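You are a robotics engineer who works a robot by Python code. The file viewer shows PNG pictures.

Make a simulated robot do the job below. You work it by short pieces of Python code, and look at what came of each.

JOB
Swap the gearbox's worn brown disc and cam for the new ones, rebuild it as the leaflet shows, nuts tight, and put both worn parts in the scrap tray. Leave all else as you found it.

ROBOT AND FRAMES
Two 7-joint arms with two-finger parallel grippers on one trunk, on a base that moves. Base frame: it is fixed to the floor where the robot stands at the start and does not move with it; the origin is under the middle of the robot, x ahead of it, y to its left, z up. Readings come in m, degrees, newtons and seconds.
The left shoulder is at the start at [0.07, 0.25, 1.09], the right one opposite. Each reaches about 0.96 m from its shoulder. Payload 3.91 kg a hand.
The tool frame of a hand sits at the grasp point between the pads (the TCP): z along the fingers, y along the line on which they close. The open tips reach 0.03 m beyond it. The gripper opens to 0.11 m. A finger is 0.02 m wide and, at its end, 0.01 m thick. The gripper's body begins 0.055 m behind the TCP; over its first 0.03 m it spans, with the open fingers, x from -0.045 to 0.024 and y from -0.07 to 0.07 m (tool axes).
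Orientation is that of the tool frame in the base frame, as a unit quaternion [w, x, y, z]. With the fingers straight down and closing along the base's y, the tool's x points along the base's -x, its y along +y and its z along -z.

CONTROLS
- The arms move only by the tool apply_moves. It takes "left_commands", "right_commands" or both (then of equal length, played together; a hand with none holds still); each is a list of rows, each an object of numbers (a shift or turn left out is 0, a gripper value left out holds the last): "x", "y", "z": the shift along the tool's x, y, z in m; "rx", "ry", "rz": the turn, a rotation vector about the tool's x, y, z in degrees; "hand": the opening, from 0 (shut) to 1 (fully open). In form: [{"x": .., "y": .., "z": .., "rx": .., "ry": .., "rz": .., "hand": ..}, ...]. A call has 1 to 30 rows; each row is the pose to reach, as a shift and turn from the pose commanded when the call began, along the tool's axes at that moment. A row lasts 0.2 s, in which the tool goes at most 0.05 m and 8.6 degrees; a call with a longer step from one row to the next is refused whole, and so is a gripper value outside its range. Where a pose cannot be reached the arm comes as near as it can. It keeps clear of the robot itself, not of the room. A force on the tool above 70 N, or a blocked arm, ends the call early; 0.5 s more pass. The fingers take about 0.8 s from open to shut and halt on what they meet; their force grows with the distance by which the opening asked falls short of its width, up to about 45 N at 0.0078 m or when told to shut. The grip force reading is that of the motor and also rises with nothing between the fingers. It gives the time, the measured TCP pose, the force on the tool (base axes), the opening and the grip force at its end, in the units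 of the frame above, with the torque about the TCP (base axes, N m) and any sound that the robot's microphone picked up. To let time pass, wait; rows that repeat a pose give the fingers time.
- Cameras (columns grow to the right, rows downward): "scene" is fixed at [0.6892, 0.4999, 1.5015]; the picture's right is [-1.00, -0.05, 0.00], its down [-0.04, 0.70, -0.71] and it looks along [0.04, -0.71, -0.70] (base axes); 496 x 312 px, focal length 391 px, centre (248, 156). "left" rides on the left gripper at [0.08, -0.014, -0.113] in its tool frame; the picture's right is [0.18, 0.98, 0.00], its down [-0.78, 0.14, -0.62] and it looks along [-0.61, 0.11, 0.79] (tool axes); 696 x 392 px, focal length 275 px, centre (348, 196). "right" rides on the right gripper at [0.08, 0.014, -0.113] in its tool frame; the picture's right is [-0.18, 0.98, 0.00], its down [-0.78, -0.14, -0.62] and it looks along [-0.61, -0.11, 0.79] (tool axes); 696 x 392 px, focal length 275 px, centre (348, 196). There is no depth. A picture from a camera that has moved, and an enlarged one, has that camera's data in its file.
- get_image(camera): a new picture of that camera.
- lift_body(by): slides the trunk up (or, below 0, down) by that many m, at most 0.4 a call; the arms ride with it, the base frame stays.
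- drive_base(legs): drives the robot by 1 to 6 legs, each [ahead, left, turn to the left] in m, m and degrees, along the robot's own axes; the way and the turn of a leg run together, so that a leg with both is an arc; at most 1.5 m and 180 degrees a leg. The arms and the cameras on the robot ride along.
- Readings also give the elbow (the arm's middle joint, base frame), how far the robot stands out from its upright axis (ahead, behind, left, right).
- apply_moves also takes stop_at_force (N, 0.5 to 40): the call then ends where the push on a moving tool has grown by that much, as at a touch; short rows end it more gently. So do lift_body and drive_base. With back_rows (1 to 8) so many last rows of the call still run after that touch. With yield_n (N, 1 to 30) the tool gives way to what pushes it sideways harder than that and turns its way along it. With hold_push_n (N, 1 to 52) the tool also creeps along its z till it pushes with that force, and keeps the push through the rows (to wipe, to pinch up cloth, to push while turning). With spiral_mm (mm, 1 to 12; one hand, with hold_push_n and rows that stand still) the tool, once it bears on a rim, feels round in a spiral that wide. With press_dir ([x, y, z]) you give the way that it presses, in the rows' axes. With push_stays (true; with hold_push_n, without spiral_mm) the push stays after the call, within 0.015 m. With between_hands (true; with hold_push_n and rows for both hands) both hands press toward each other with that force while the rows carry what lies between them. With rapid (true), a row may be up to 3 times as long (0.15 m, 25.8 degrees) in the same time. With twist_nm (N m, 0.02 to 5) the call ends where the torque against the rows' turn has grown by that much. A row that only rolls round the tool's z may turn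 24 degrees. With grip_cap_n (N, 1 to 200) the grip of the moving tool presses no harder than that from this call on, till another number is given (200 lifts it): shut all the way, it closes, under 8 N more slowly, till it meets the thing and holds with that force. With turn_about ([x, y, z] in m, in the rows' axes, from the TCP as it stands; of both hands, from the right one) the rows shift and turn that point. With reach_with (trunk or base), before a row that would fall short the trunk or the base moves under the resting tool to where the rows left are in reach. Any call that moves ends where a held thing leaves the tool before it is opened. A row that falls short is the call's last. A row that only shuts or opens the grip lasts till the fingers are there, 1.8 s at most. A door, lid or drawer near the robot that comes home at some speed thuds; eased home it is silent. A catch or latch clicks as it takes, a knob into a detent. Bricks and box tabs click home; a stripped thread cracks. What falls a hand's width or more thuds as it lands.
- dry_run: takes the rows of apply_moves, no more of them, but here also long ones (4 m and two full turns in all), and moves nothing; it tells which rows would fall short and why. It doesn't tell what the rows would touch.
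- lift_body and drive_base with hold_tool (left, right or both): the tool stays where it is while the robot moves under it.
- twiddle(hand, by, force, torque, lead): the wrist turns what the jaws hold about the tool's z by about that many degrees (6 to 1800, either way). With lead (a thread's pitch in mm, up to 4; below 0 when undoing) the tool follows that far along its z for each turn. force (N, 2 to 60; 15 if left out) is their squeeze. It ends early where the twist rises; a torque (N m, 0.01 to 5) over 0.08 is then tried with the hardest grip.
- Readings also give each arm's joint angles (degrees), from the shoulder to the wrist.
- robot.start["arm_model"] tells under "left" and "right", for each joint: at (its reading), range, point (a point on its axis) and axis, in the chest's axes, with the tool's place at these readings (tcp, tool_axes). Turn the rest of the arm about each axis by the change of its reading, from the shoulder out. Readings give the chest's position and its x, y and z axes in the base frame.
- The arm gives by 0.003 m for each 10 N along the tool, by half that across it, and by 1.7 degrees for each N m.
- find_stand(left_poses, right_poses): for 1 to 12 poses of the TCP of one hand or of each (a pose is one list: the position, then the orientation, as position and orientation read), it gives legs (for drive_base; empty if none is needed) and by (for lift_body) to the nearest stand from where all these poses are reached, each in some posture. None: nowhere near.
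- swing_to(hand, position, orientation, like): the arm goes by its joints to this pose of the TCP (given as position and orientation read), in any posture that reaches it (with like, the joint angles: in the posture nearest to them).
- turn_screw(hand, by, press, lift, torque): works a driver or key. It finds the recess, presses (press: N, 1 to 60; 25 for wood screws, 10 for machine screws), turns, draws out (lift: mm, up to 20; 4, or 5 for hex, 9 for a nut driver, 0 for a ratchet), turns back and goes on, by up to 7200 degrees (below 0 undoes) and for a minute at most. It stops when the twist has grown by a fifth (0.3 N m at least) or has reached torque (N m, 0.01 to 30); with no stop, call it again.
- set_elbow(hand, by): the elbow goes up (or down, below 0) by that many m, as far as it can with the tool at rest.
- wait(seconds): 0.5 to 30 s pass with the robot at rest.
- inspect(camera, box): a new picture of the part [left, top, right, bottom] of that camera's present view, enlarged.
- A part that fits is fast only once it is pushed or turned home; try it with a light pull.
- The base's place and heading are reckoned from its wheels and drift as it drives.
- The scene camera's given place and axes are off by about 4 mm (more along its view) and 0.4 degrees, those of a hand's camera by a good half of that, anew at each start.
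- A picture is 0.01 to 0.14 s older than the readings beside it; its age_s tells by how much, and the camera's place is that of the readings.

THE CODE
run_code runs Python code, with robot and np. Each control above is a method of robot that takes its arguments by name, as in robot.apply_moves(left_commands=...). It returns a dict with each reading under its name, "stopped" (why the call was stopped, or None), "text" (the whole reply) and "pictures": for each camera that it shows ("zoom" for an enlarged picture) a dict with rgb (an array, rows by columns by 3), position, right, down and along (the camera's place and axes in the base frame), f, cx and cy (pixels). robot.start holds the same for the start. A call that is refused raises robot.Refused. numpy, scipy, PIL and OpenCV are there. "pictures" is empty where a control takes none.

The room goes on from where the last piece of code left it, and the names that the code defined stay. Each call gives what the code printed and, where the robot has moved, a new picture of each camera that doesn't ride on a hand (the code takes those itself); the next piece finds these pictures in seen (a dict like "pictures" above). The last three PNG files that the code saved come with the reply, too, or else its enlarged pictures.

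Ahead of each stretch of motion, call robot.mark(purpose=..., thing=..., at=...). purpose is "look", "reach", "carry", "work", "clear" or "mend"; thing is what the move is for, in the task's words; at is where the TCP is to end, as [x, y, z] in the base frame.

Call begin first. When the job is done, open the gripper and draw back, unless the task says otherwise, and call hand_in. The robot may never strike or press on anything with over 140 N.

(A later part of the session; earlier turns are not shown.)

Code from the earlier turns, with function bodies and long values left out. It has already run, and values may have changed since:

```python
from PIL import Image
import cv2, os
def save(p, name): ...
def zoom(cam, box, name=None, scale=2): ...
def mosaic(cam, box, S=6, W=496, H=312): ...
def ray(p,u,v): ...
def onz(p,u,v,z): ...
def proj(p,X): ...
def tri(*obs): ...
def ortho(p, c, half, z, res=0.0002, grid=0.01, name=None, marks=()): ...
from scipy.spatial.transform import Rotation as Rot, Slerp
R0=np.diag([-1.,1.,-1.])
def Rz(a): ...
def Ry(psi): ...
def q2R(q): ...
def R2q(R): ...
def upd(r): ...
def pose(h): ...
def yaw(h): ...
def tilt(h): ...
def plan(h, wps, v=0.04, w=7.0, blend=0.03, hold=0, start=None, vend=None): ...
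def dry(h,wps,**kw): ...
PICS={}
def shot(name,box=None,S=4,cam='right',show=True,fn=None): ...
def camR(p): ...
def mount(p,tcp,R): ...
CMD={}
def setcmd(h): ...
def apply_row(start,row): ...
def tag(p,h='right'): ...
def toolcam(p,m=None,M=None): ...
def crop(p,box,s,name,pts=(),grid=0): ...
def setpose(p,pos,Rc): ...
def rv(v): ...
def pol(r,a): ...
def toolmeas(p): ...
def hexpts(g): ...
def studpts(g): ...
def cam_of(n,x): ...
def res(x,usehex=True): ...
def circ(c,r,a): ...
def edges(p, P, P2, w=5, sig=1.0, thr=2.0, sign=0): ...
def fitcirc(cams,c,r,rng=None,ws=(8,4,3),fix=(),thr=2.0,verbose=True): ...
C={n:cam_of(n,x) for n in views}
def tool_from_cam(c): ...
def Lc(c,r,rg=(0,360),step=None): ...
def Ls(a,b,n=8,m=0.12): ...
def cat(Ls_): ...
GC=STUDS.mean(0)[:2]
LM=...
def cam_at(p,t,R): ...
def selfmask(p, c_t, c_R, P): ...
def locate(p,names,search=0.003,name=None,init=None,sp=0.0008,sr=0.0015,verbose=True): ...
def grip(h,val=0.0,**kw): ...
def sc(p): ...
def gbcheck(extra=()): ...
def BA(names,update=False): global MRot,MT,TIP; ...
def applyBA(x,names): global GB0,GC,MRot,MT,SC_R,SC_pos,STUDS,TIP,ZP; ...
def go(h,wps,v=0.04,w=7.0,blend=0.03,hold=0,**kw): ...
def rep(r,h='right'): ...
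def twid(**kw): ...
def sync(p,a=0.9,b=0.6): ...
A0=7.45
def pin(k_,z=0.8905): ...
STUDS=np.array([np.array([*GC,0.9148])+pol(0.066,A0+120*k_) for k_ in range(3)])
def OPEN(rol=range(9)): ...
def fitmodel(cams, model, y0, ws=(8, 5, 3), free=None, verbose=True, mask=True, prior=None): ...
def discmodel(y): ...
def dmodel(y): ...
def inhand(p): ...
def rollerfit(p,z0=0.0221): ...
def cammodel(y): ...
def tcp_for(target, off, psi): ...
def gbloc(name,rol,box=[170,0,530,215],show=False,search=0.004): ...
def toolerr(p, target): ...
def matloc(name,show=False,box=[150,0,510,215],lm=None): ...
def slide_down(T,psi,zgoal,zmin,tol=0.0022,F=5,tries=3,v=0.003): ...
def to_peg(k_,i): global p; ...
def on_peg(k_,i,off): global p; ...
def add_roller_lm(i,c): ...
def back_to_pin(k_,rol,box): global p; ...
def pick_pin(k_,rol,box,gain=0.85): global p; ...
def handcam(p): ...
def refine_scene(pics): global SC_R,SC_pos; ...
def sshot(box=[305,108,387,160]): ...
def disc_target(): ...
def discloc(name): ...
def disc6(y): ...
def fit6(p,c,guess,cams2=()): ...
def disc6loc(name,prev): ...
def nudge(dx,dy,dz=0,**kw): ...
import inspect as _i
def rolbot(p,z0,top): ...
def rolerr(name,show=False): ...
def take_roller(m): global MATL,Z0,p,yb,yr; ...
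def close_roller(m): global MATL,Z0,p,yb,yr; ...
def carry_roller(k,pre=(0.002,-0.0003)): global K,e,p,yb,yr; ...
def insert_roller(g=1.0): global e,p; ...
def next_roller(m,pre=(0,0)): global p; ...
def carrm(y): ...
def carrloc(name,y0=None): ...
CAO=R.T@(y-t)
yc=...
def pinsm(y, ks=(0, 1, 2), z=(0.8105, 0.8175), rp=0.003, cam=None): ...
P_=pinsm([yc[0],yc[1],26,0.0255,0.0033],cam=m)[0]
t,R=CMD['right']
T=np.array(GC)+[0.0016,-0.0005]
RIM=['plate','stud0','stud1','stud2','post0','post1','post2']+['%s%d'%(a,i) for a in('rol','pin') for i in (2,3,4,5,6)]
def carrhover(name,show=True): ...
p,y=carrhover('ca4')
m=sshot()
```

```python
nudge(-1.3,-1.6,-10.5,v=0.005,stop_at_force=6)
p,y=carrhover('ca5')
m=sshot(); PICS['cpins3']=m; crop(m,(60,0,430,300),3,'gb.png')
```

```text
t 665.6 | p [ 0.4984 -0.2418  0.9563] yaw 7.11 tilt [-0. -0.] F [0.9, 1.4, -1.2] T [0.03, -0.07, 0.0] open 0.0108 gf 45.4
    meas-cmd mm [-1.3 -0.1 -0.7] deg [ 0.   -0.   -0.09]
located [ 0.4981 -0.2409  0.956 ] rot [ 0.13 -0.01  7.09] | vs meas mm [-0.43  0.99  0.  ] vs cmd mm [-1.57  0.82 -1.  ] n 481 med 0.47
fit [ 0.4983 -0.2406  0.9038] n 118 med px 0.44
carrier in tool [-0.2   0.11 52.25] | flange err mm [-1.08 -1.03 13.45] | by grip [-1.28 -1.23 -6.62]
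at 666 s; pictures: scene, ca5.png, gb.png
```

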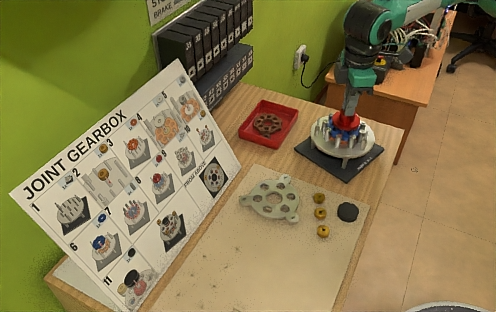

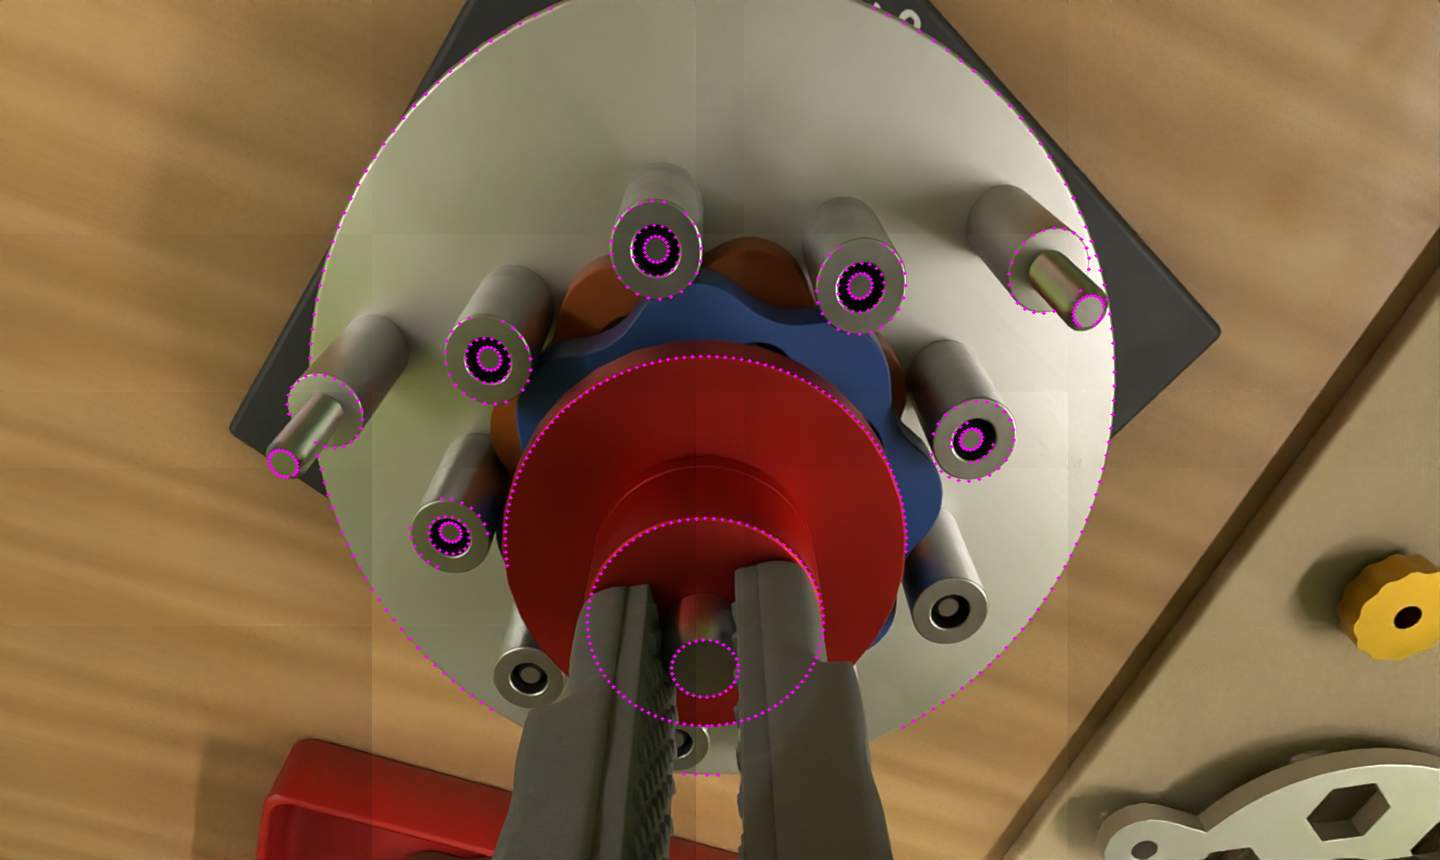

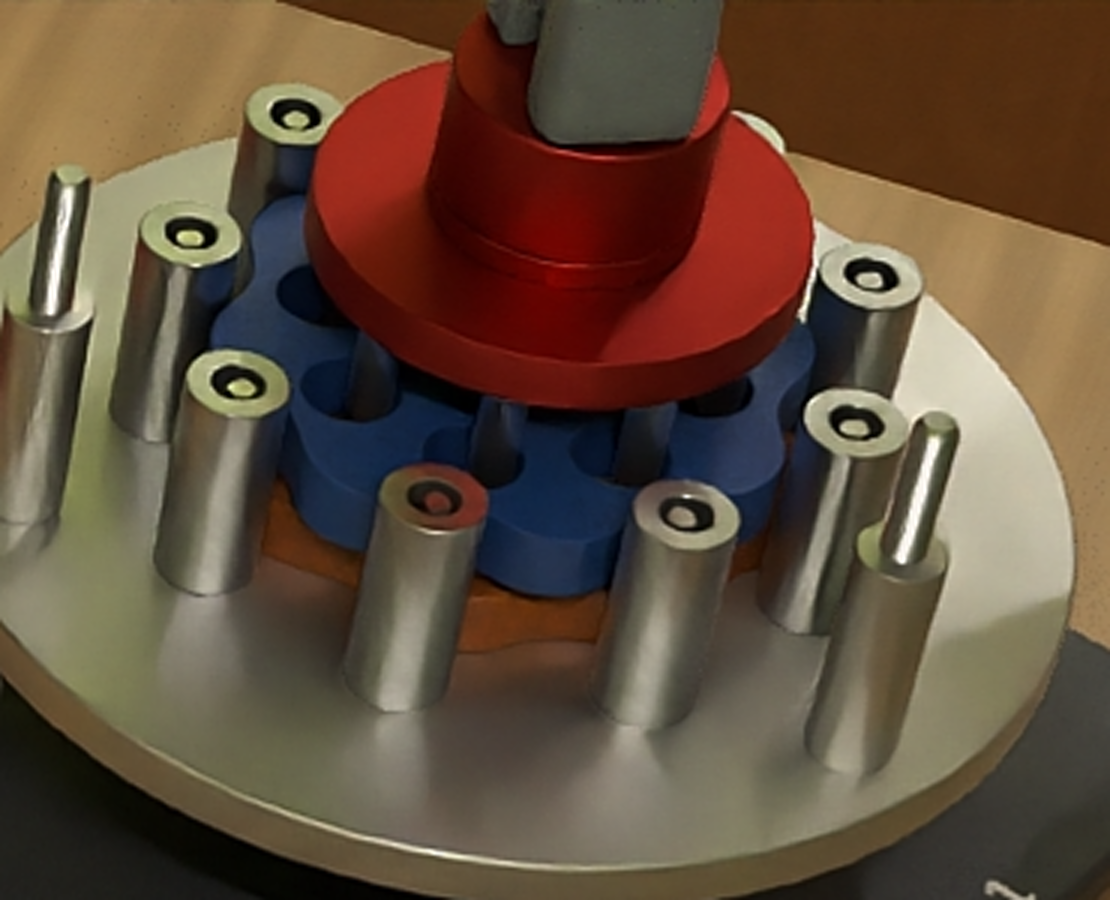

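```python
nudge(1.0,0.9,-15.0,v=0.004,stop_at_force=6)
p,y=carrhover('ca6')
m=sshot(); PICS['cpins4']=m; crop(m,(60,0,430,300),3,'gb.png')
```

```text
t 667.1 | p [ 0.4986 -0.2408  0.942 ] yaw 7.00 tilt [-0.11 -0.01] F [-0.7, -0.1, 2.8] T [0.03, 0.04, -0.01] open 0.0108 gf 45.0
    meas-cmd mm [-2.1  0.   0. ] deg [ 0.01 -0.11 -0.2 ]
located [ 0.4992 -0.2406  0.942 ] rot [ 0.06 -0.05  7.  ] | vs meas mm [-0. -0.  0.] vs cmd mm [-1.46  0.26  0.03] n 482 med 0.75
fit [ 0.4991 -0.2406  0.8905] n 133 med px 0.56
carrier in tool [ 0.2  -0.06 51.51] | flange err mm [-0.31 -0.97  0.22] | by grip [ -0.11  -0.98 -20.59]
at 667 s; pictures: scene, ca6.png, gb.png
```

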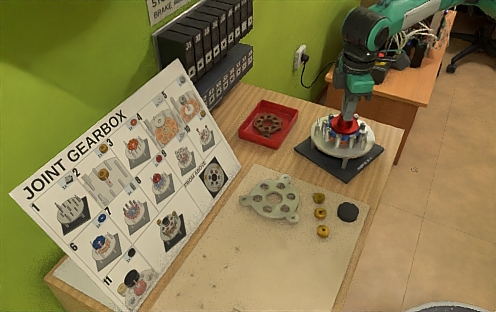

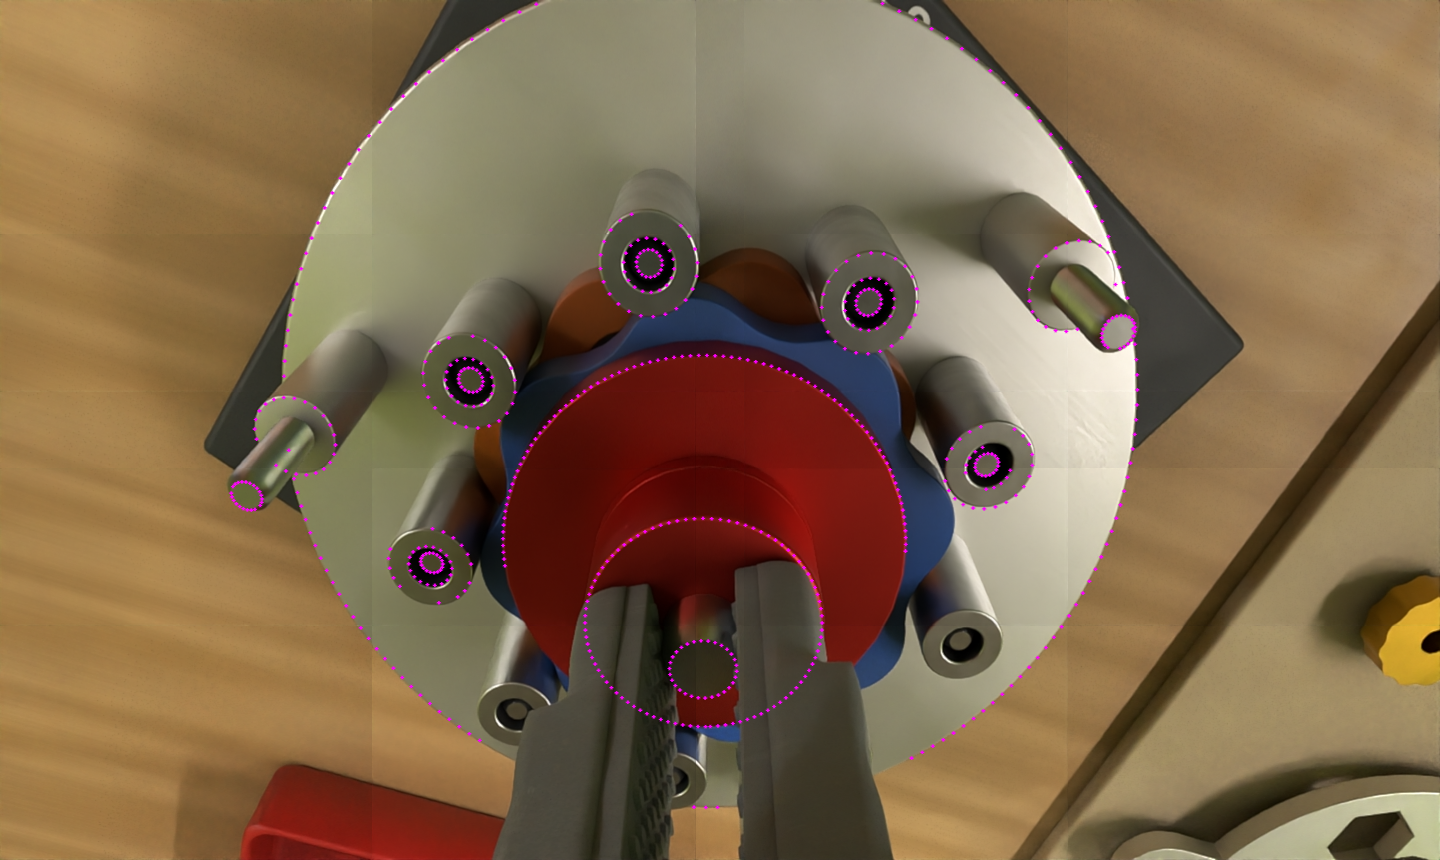

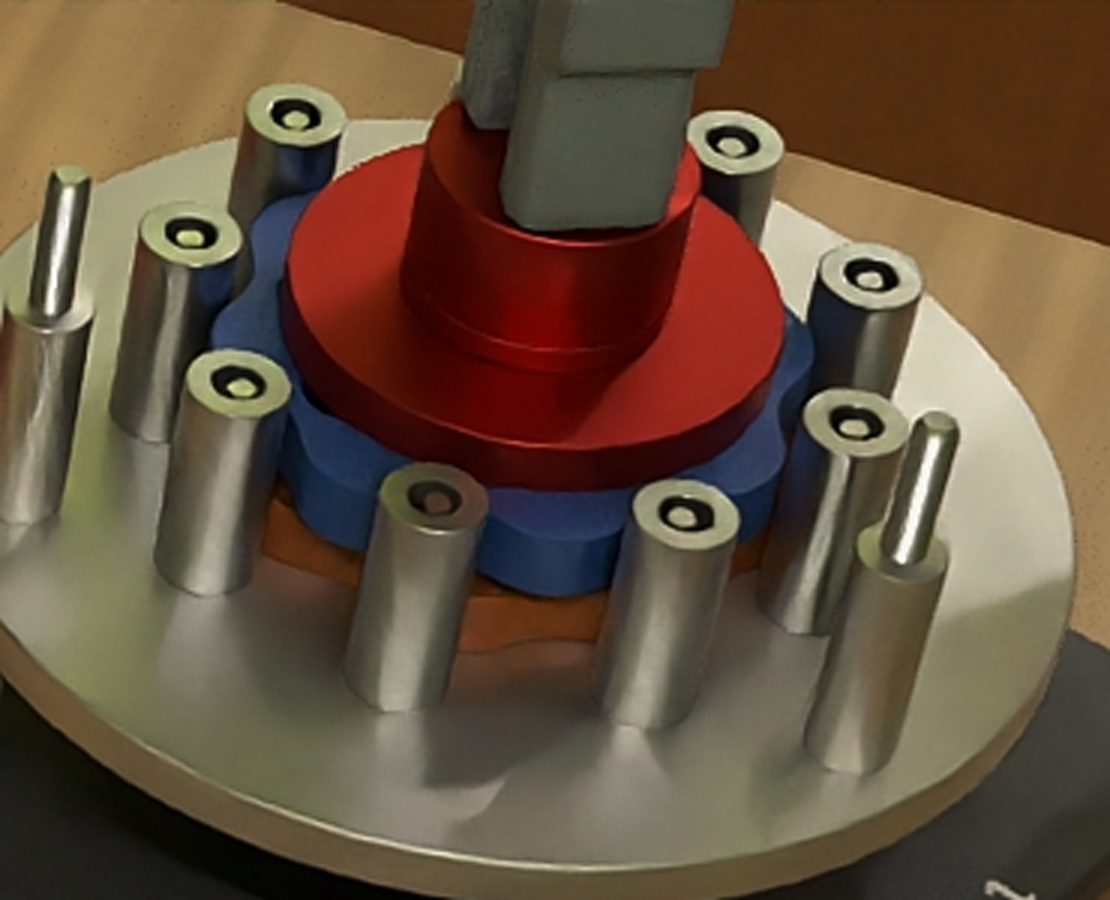

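```python
p,y=carrhover('ca7')
P=LM['cover'][0]; rr=np.linalg.norm(P[:,:2]-GC,axis=1); print(np.unique(rr.round(4))[:20], np.unique(P[:,2].round(4)))
for k_ in ['c1','c2','c3','c4','c5']:
    q=PICS[k_]; print(k_,q['tcp'],q['rgb'].shape,q['open'],q.get('loc',[None])[0])
```

```text
located [ 0.4992 -0.2406  0.942 ] rot [ 0.06 -0.05  7.  ] | vs meas mm [-0. -0.  0.] vs cmd mm [-1.46  0.26  0.03] n 482 med 0.75
fit [ 0.4991 -0.2406  0.8904] n 133 med px 0.55
carrier in tool [ 0.18 -0.06 51.59] | flange err mm [-0.29 -0.97  0.14] | by grip [ -0.11  -0.98 -20.59]
[0.0537] [0.9008]
c1 [ 0.5004 -0.2422  0.935 ] (1048, 1840, 3) 0.1096 [ 0.4997 -0.241   0.9358]
c2 [ 0.4984 -0.2405  0.9331] (920, 1280, 3) 0.1096 [ 0.4987 -0.2395  0.9337]
c3 [ 0.4983 -0.2412  0.921 ] (920, 1280, 3) 0.1067 [ 0.4979 -0.2398  0.9211]
c4 [ 0.4962 -0.2408  0.9615] (1048, 1280, 3) 0.1067 None
c5 [ 0.6637 -0.0588  0.8443] (1048, 1440, 3) 0.1067 None
at 667 s; pictures: ca7.png
```

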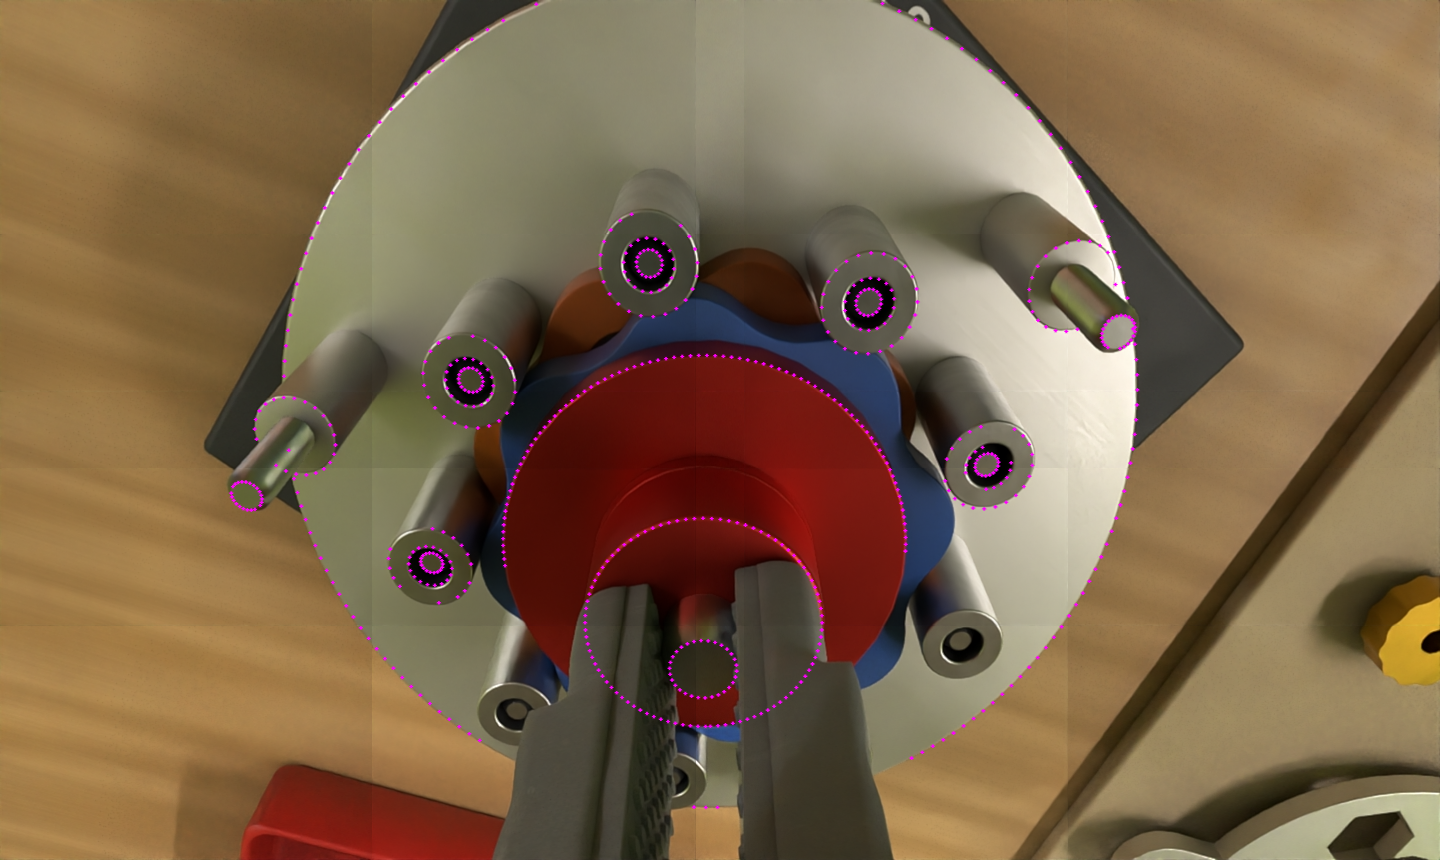

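```python
src=_i.getsource(locate).replace("d=np.r_[best[1],0,0,0]","d=np.r_[best[1],0,0,0]+np.array([1,1,1,3,3,3])*1e-4")
exec(src); LOCSRC=src
p,y=carrhover('ca7',show=False)
q=PICS['c3']; c=cam_at(q,*q['loc'])
ortho(c,GC,0.08,0.9009,res=0.00015,grid=None,name='cov_o.png',marks=[(*GC,0.0175),(*GC,0.0195),(*GC,0.0537)]+[(s[0],s[1],0.004) for s in STUDS])
save(PICS['c5'],'c5.png')
```

```text
located [ 0.4993 -0.2406  0.942 ] rot [ 0.18 -0.01  7.07] | vs meas mm [ 0.09 -0.02 -0.01] vs cmd mm [-1.37  0.24  0.02] n 481 med 0.48
fit [ 0.4991 -0.2405  0.8905] n 134 med px 0.61
carrier in tool [ 0.19 -0.07 51.53] | flange err mm [-0.25 -0.89  0.18] | by grip [ -0.09  -0.83 -20.6 ]
at 667 s; pictures: cov_o.png, c5.png
```

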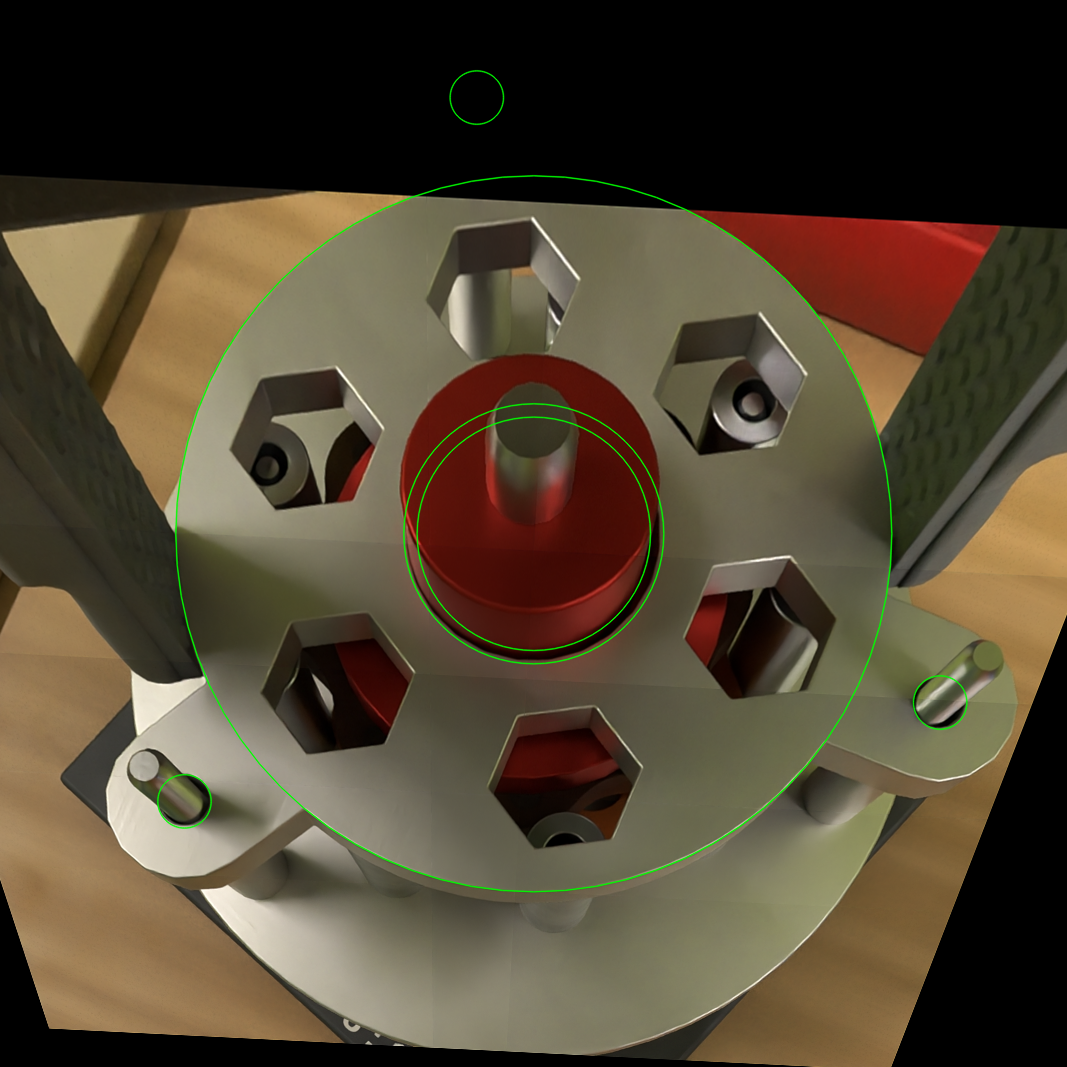

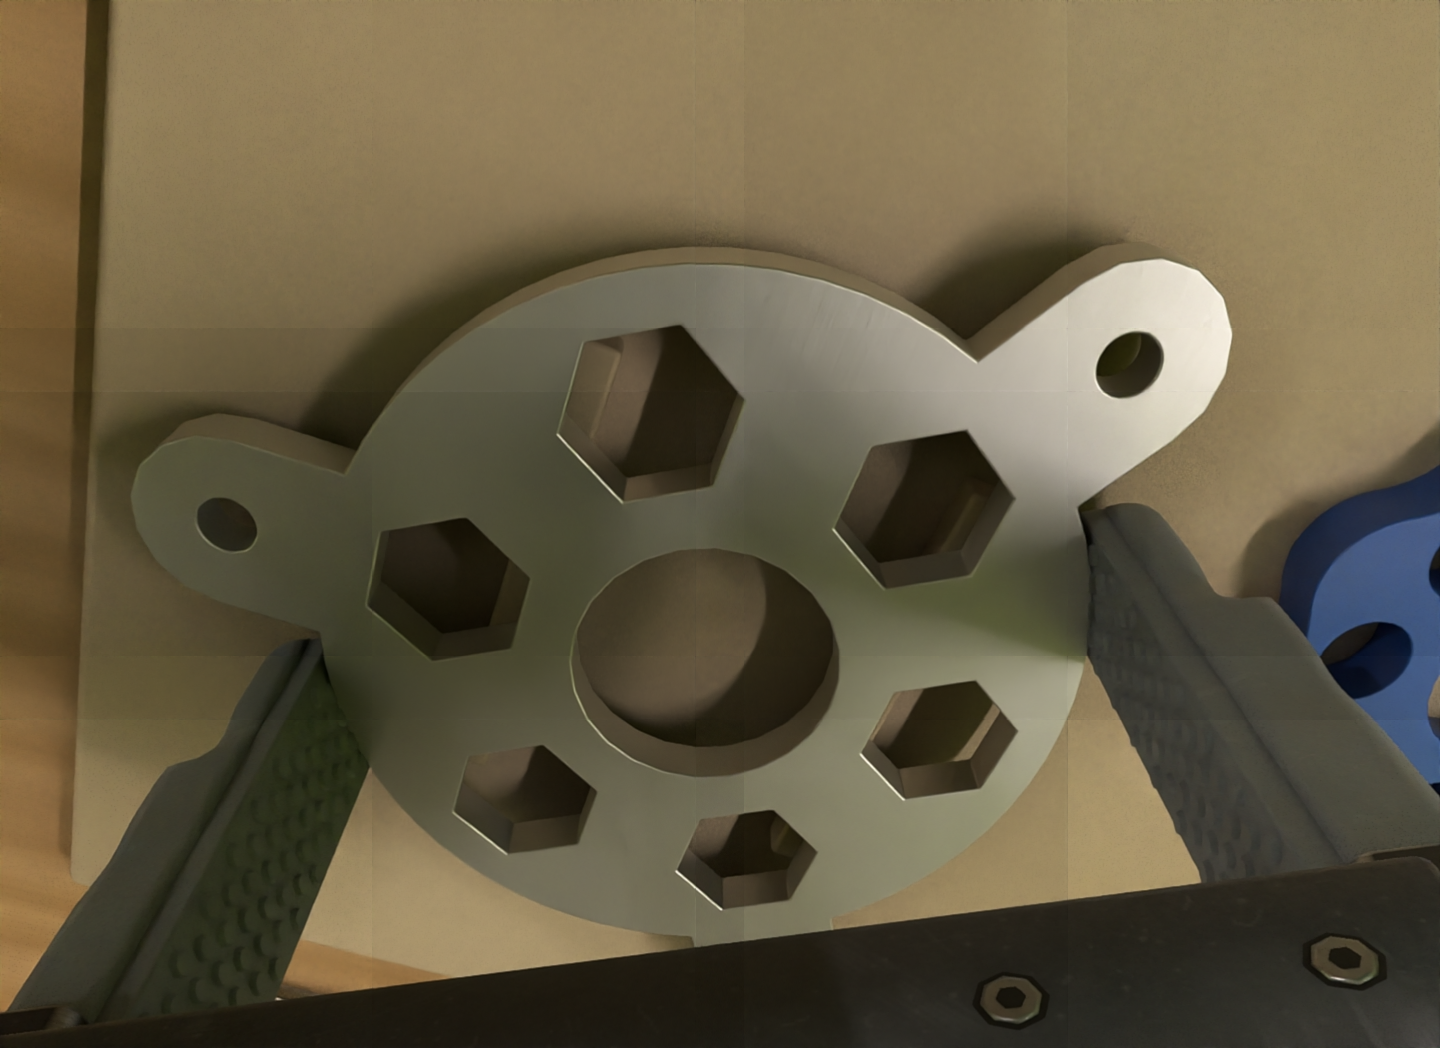

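```python
nudge(0.2,1.0,0.3)
p,y=carrhover('ca8',show=True)
```

```text
t 667.4 | p [ 0.4987 -0.2406  0.942 ] yaw 7.00 tilt [-0.01  0.11] F [1.1, -1.6, 3.9] T [-0.1, -0.02, 0.04] open 0.0108 gf 44.2
    meas-cmd mm [-2.2 -0.8 -0.3] deg [-0.11 -0.01 -0.2 ]
located [ 0.4993 -0.2405  0.942 ] rot [ 0.11 -0.02  7.06] | vs meas mm [-0.42  0.06 -0.03] vs cmd mm [-1.6  -0.69 -0.32] n 479 med 0.49
fit [ 0.4991 -0.2405  0.8904] n 135 med px 0.59
carrier in tool [ 0.2  -0.06 51.55] | flange err mm [-0.28 -0.88  0.13] | by grip [ -0.1   -0.86 -20.64]
at 667 s; pictures: scene, ca8.png
```

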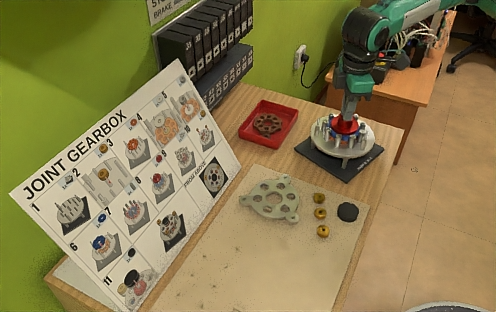

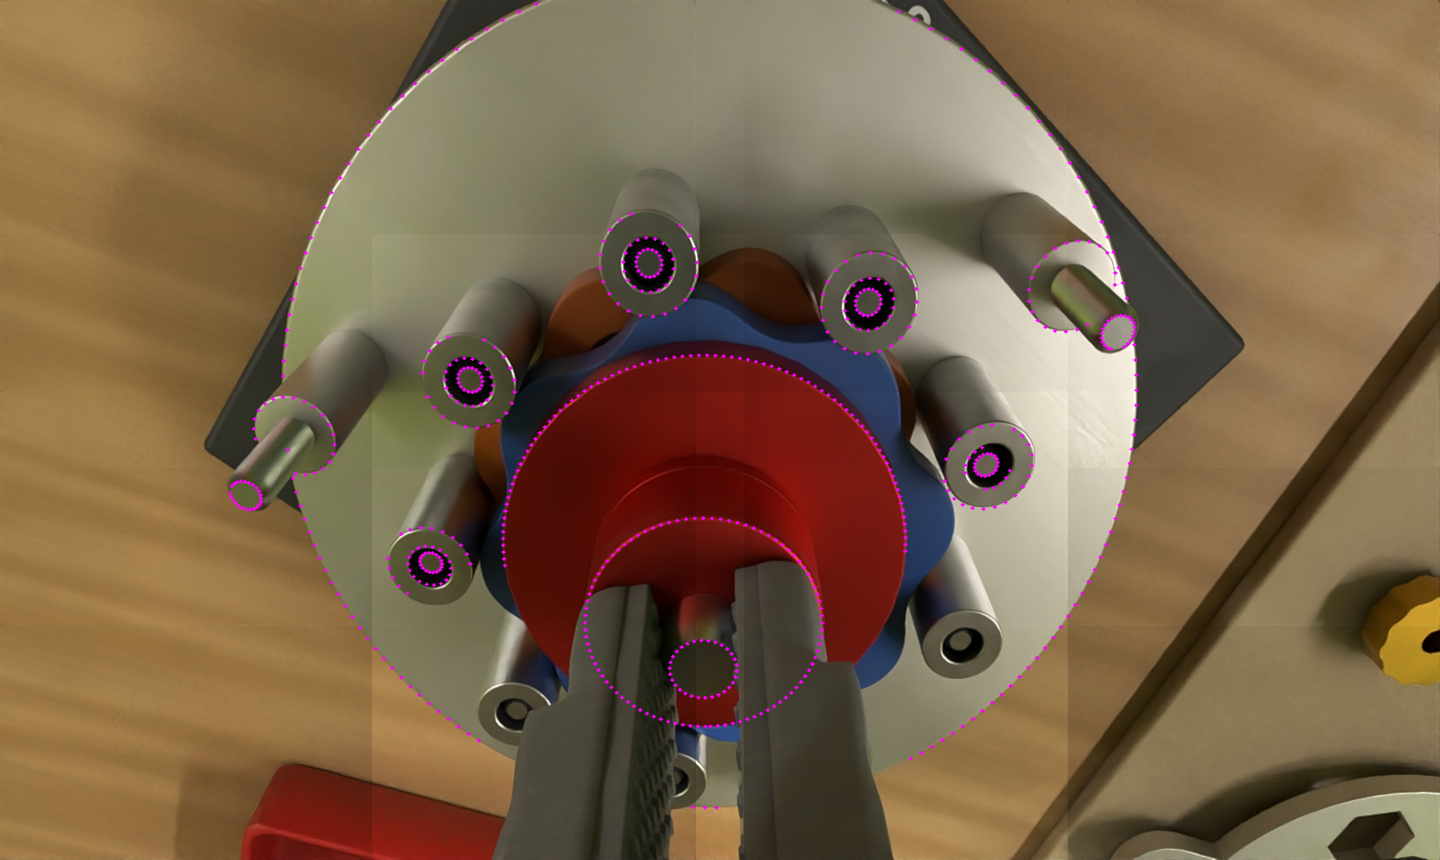

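```python
nudge(0.0,0.1,1.5)
p,y=carrhover('ca9',show=True)
```

```text
t 667.8 | p [ 0.4986 -0.2404  0.9421] yaw 7.00 tilt [-0.01  0.11] F [0.9, 0.5, 0.2] T [-0.05, 0.0, -0.05] open 0.0108 gf 45.8
    meas-cmd mm [-2.3 -0.7 -1.7] deg [-0.11 -0.01 -0.2 ]
located [ 0.4993 -0.2403  0.942 ] rot [-0.    0.01  7.05] | vs meas mm [-0.35  0.01 -0.01] vs cmd mm [-1.62 -0.56 -1.78] n 481 med 0.49
fit [ 0.4991 -0.2404  0.8904] n 135 med px 0.58
carrier in tool [ 0.18 -0.06 51.58] | flange err mm [-0.31 -0.75  0.15] | by grip [ -0.15  -0.79 -20.6 ]
at 668 s; pictures: scene, ca9.png
```

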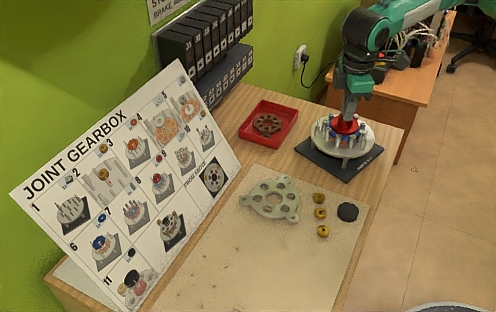

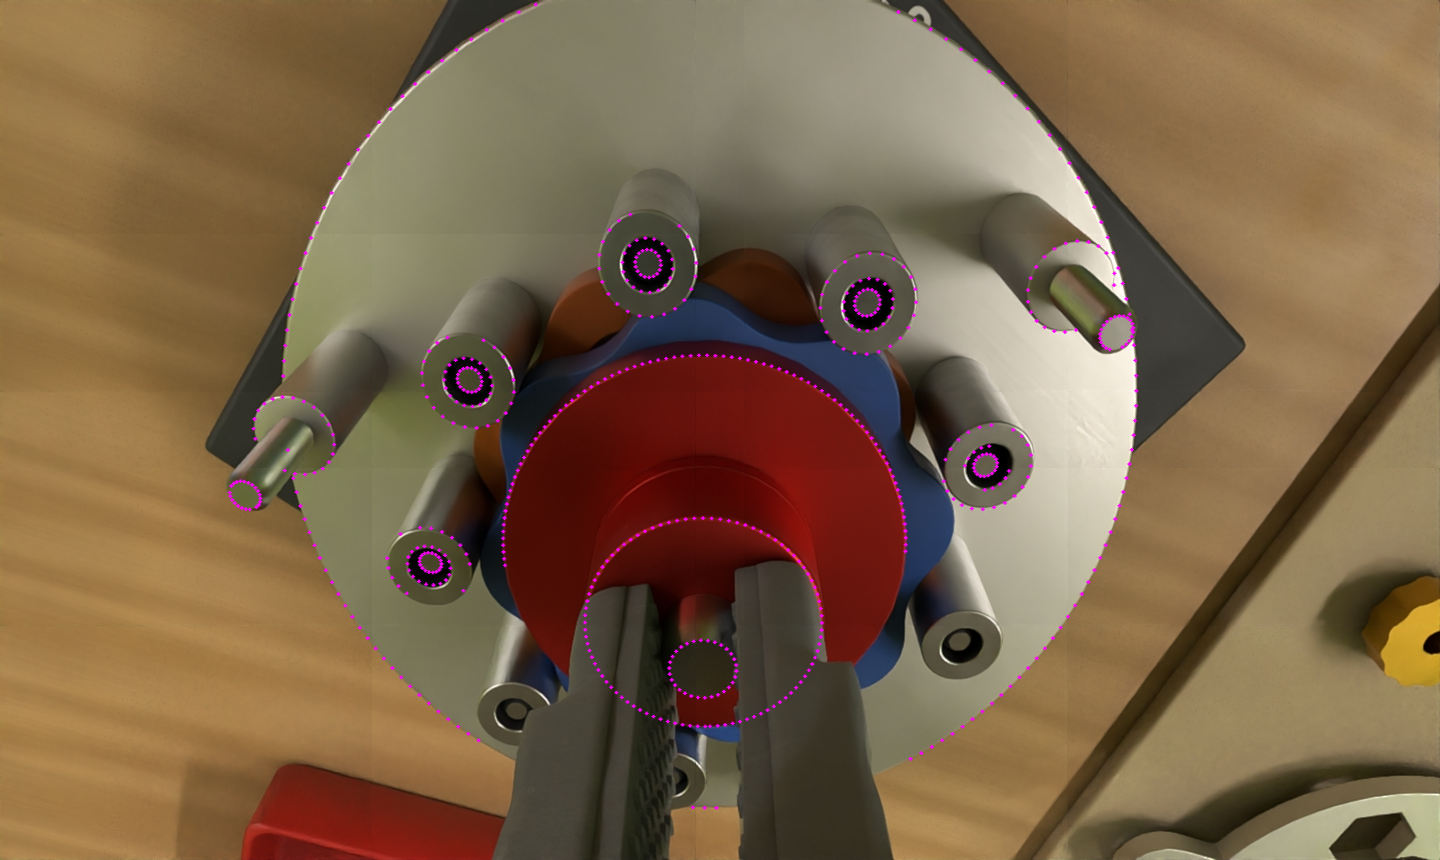

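```python
nudge(0.3,0.9,0.0)
p,y=carrhover('ca10',show=False)
if np.linalg.norm(y[:2]-GC)<0.0009:
    robot.mark(purpose='clear',thing='red carrier',at=[*GC,0.99])
    grip('right',0.022)
    p,y=carrhover('ca11',show=True)
else: save(p,'ca10.png')
m=sshot([238,176,304,228]); PICS['covs']=m; crop(m,(0,0,m['rgb'].shape[1],m['rgb'].shape[0]),3,'covs.png')
```

```text
t 668.3 | p [ 0.499  -0.2397  0.9425] yaw 7.11 tilt [-0.01  0.11] F [-0.1, -1.9, 0.1] T [-0.09, -0.01, -0.01] open 0.0108 gf 45.3
    meas-cmd mm [-2.2 -0.9 -1.3] deg [-0.11 -0.01 -0.09]
located [ 0.4991 -0.2395  0.942 ] rot [0.02 0.01 7.09] | vs meas mm [ 0.09 -0.08 -0.3 ] vs cmd mm [-2.04 -0.69 -1.78] n 486 med 0.48
fit [ 0.4989 -0.2396  0.8905] n 133 med px 0.58
carrier in tool [ 0.2  -0.06 51.54] | flange err mm [-0.44  0.05  0.18] | by grip [ -0.27   0.01 -20.6 ]
t 668.9 | p [ 0.4991 -0.2376  0.9425] yaw 7.11 tilt [-0.01  0.11] F [0.8, 0.6, 1.9] T [0.03, -0.02, 0.0] open 0.0218 gf 0.3
located [ 0.5    -0.2378  0.9418] rot [0.01 0.06 7.11] | vs meas mm [-0.42  0.85 -1.12] vs cmd mm [-1.12  1.   -1.95] n 476 med 0.49
fit [ 0.4991 -0.2395  0.8902] n 151 med px 0.53
carrier in tool [ 1.07 -1.57 51.62] | flange err mm [-0.24  0.12 -0.08] | by grip [  0.58   1.69 -20.78]
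at 669 s; pictures: scene, ca11.png, covs.png
```

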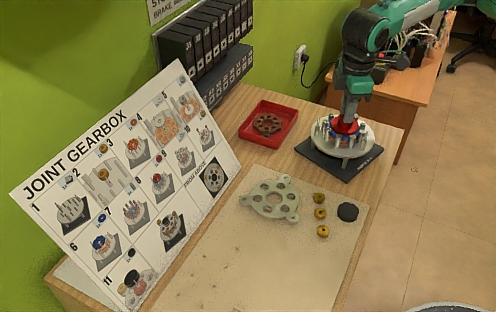

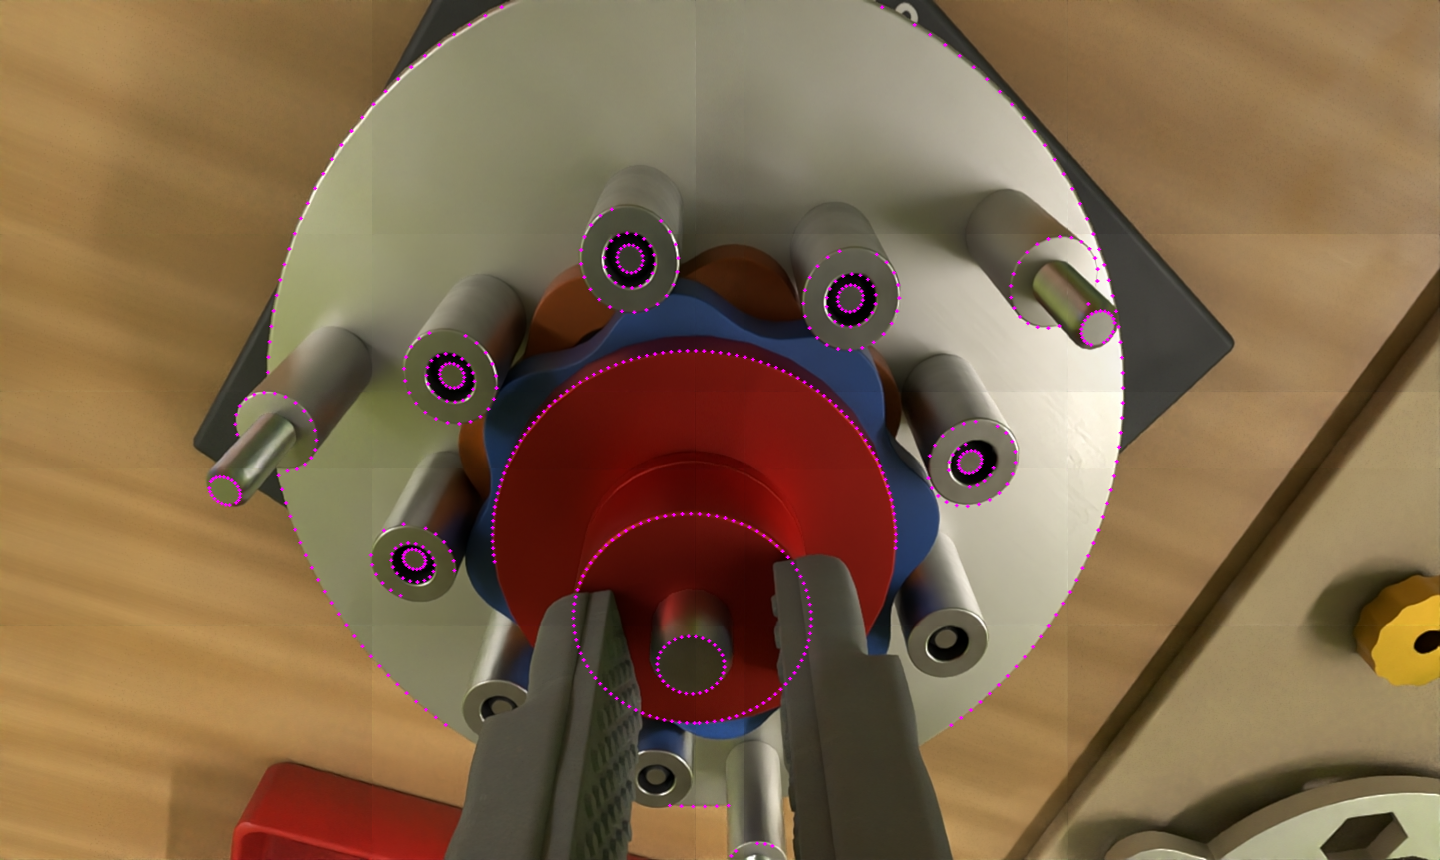

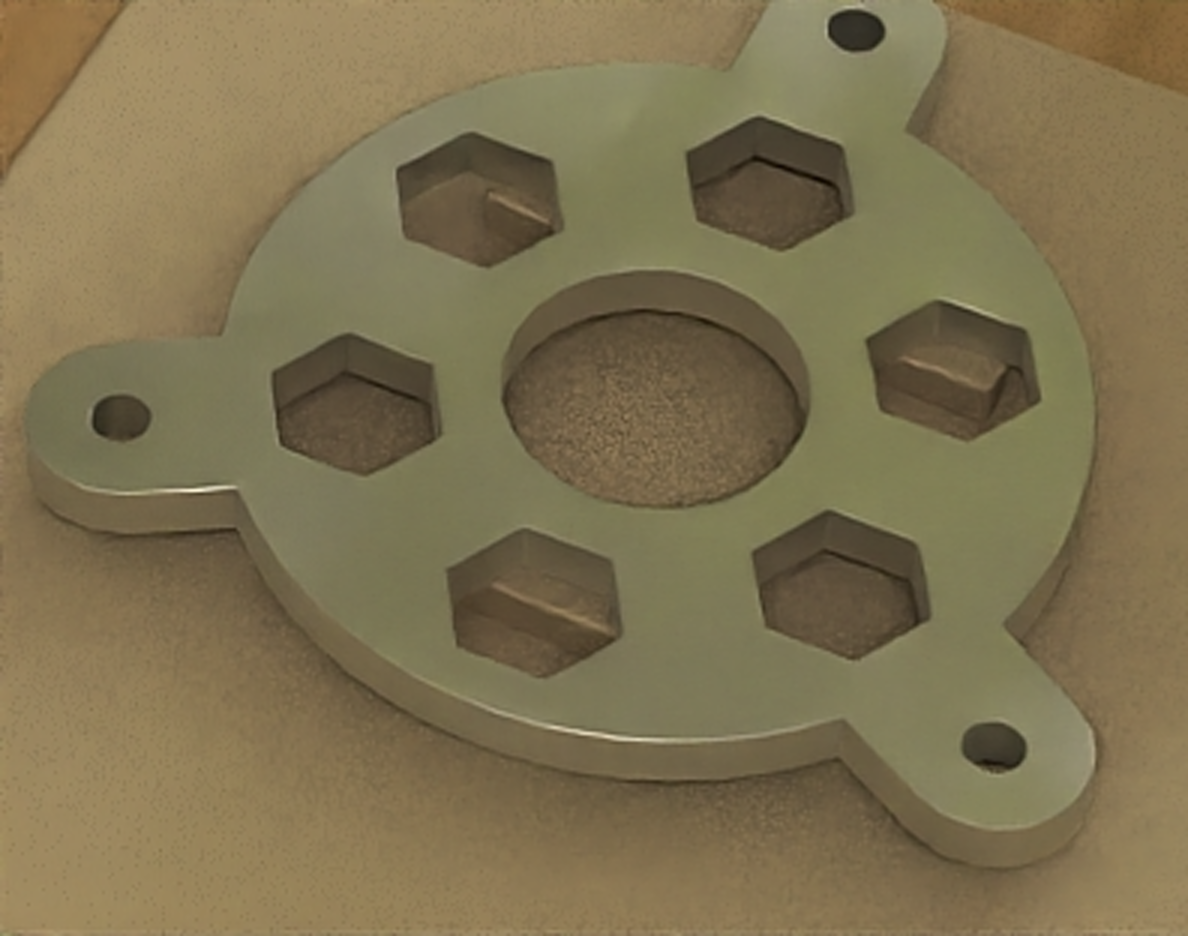

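```python
HX=[a-np.array([*GC,0.9008]) for a in LM['hex']]
print(np.unique(HX[0][:,2].round(4)),len(HX[0]))
def cover6(y,rb=0.0191,rl=0.004,rim=(135,225),lugs=(0,1,2)): # x,y,z(top),angle of lug 0,tilt x,tilt y
    if len(y)>6: rb,rl=y[6],y[7]
    L=[tuple(a@Rot.from_euler('z',-A0,degrees=True).as_matrix().T for a in HX),Lc((0,0,0),rb)]+[Lc(pol(0.066,120*k_),rl,step=12) for k_ in lugs]
    if rim: L.append(Lc((0,0,0),0.0537,rg=rim))
    P,P2=cat(L); Rm=Rot.from_rotvec([y[4],y[5],0],degrees=True).as_matrix()@Rot.from_euler('z',y[3],degrees=True).as_matrix()
    return P@Rm.T+y[:3],P2@Rm.T+y[:3]
q=PICS['c5']; t,R=toolmeas(q); c=cam_at(q,t,R)
y=fitmodel([c],cover6,[t[0]+0.0015,t[1],t[2]-0.0202,7.5,0,0,0.0191,0.004],ws=(14,8,4,3),mask=False)
print('in tool',R.T@(y[:3]-t),'yaw tool',Rot.from_matrix(R@R0.T).as_rotvec(degrees=True))
crop(c,(0,0,1440,1048),1,'c5f.png',proj(c,cover6(y)[0]))
ys=fitmodel([PICS['covs']],lambda y:cover6(y,rim=None),[0.666,-0.058,y[2],7.5,0,0],free=[0,1,3],ws=(12,6,3),mask=False)
m=PICS['covs']; crop(m,(0,0,m['rgb'].shape[1],m['rgb'].shape[0]),3,'covs.png',proj(m,cover6(ys)[0]))
```

```text
[0.0001] 180
Traceback (most recent call last):
  File "code140", line 10, in <module>
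    y=fitmodel([c],cover6,[t[0]+0.0015,t[1],t[2]-0.0202,7.5,0,0,0.0191,0.004],ws=(14,8,4,3),mask=False)
  File "code61", line 14, in fitmodel
    s=least_squares(f,y[free],loss='cauchy',f_scale=0.7,x_scale='jac'); y[free]=s.x
  File "code61", line 13, in f
    return np.concatenate([((proj(p_,P[ok])-q)*nn).sum(1) for p_,ok,q,nn in D])
                                     ~^^^^
IndexError: boolean index did not match indexed array along axis 0; size of axis is 414 but size of corresponding boolean axis is 416
at 669 s; pictures: none, as the robot has not moved
```

```python
def cover6(y,rb=0.0191,rl=0.004,rim=(135,225),lugs=(0,1,2)): # x,y,z(top),angle of lug 0,tilt x,tilt y
    if len(y)>6: rb,rl=y[6],y[7]
    L=[tuple(a@Rot.from_euler('z',-A0,degrees=True).as_matrix().T for a in HX),Lc((0,0,0),rb,step=5)]+[Lc(pol(0.066,120*k_),rl,step=12) for k_ in lugs]
    if rim: L.append(Lc((0,0,0),0.0537,rg=rim))
    P,P2=cat(L); Rm=Rot.from_rotvec([y[4],y[5],0],degrees=True).as_matrix()@Rot.from_euler('z',y[3],degrees=True).as_matrix()
    return P@Rm.T+y[:3],P2@Rm.T+y[:3]
q=PICS['c5']; t,R=toolmeas(q); c=cam_at(q,t,R)
y=fitmodel([c],lambda y:cover6(y,lugs=(1,2)),[t[0]+0.0015,t[1],t[2]-0.0202,7.5,0,0,0.0191,0.004],ws=(14,8,4,3),mask=False)
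print('in tool',R.T@(y[:3]-t),'yaw tool',Rot.from_matrix(R@R0.T).as_rotvec(degrees=True))
crop(c,(0,0,1440,1048),1,'c5f.png',proj(c,cover6(y)[0]))
ys=fitmodel([PICS['covs']],lambda y:cover6(y,rim=None),[0.666,-0.058,y[2],7.5,0,0],free=[0,1,3],ws=(12,6,3),mask=False)
m=PICS['covs']; crop(m,(0,0,m['rgb'].shape[1],m['rgb'].shape[0]),3,'covs.png',proj(m,cover6(ys)[0]))
```

```text
fit [ 0.6651 -0.0583  0.8245  7.4315  0.1717  0.1891  0.019   0.0038] n 353 med px 0.50
in tool [-0.0014 -0.      0.0202] yaw tool [ 0.0885 -0.1897  7.3585]
fit [ 0.6647 -0.0568  0.8245  7.474   0.      0.    ] n 337 med px 0.26
at 669 s; pictures: c5f.png, covs.png
```

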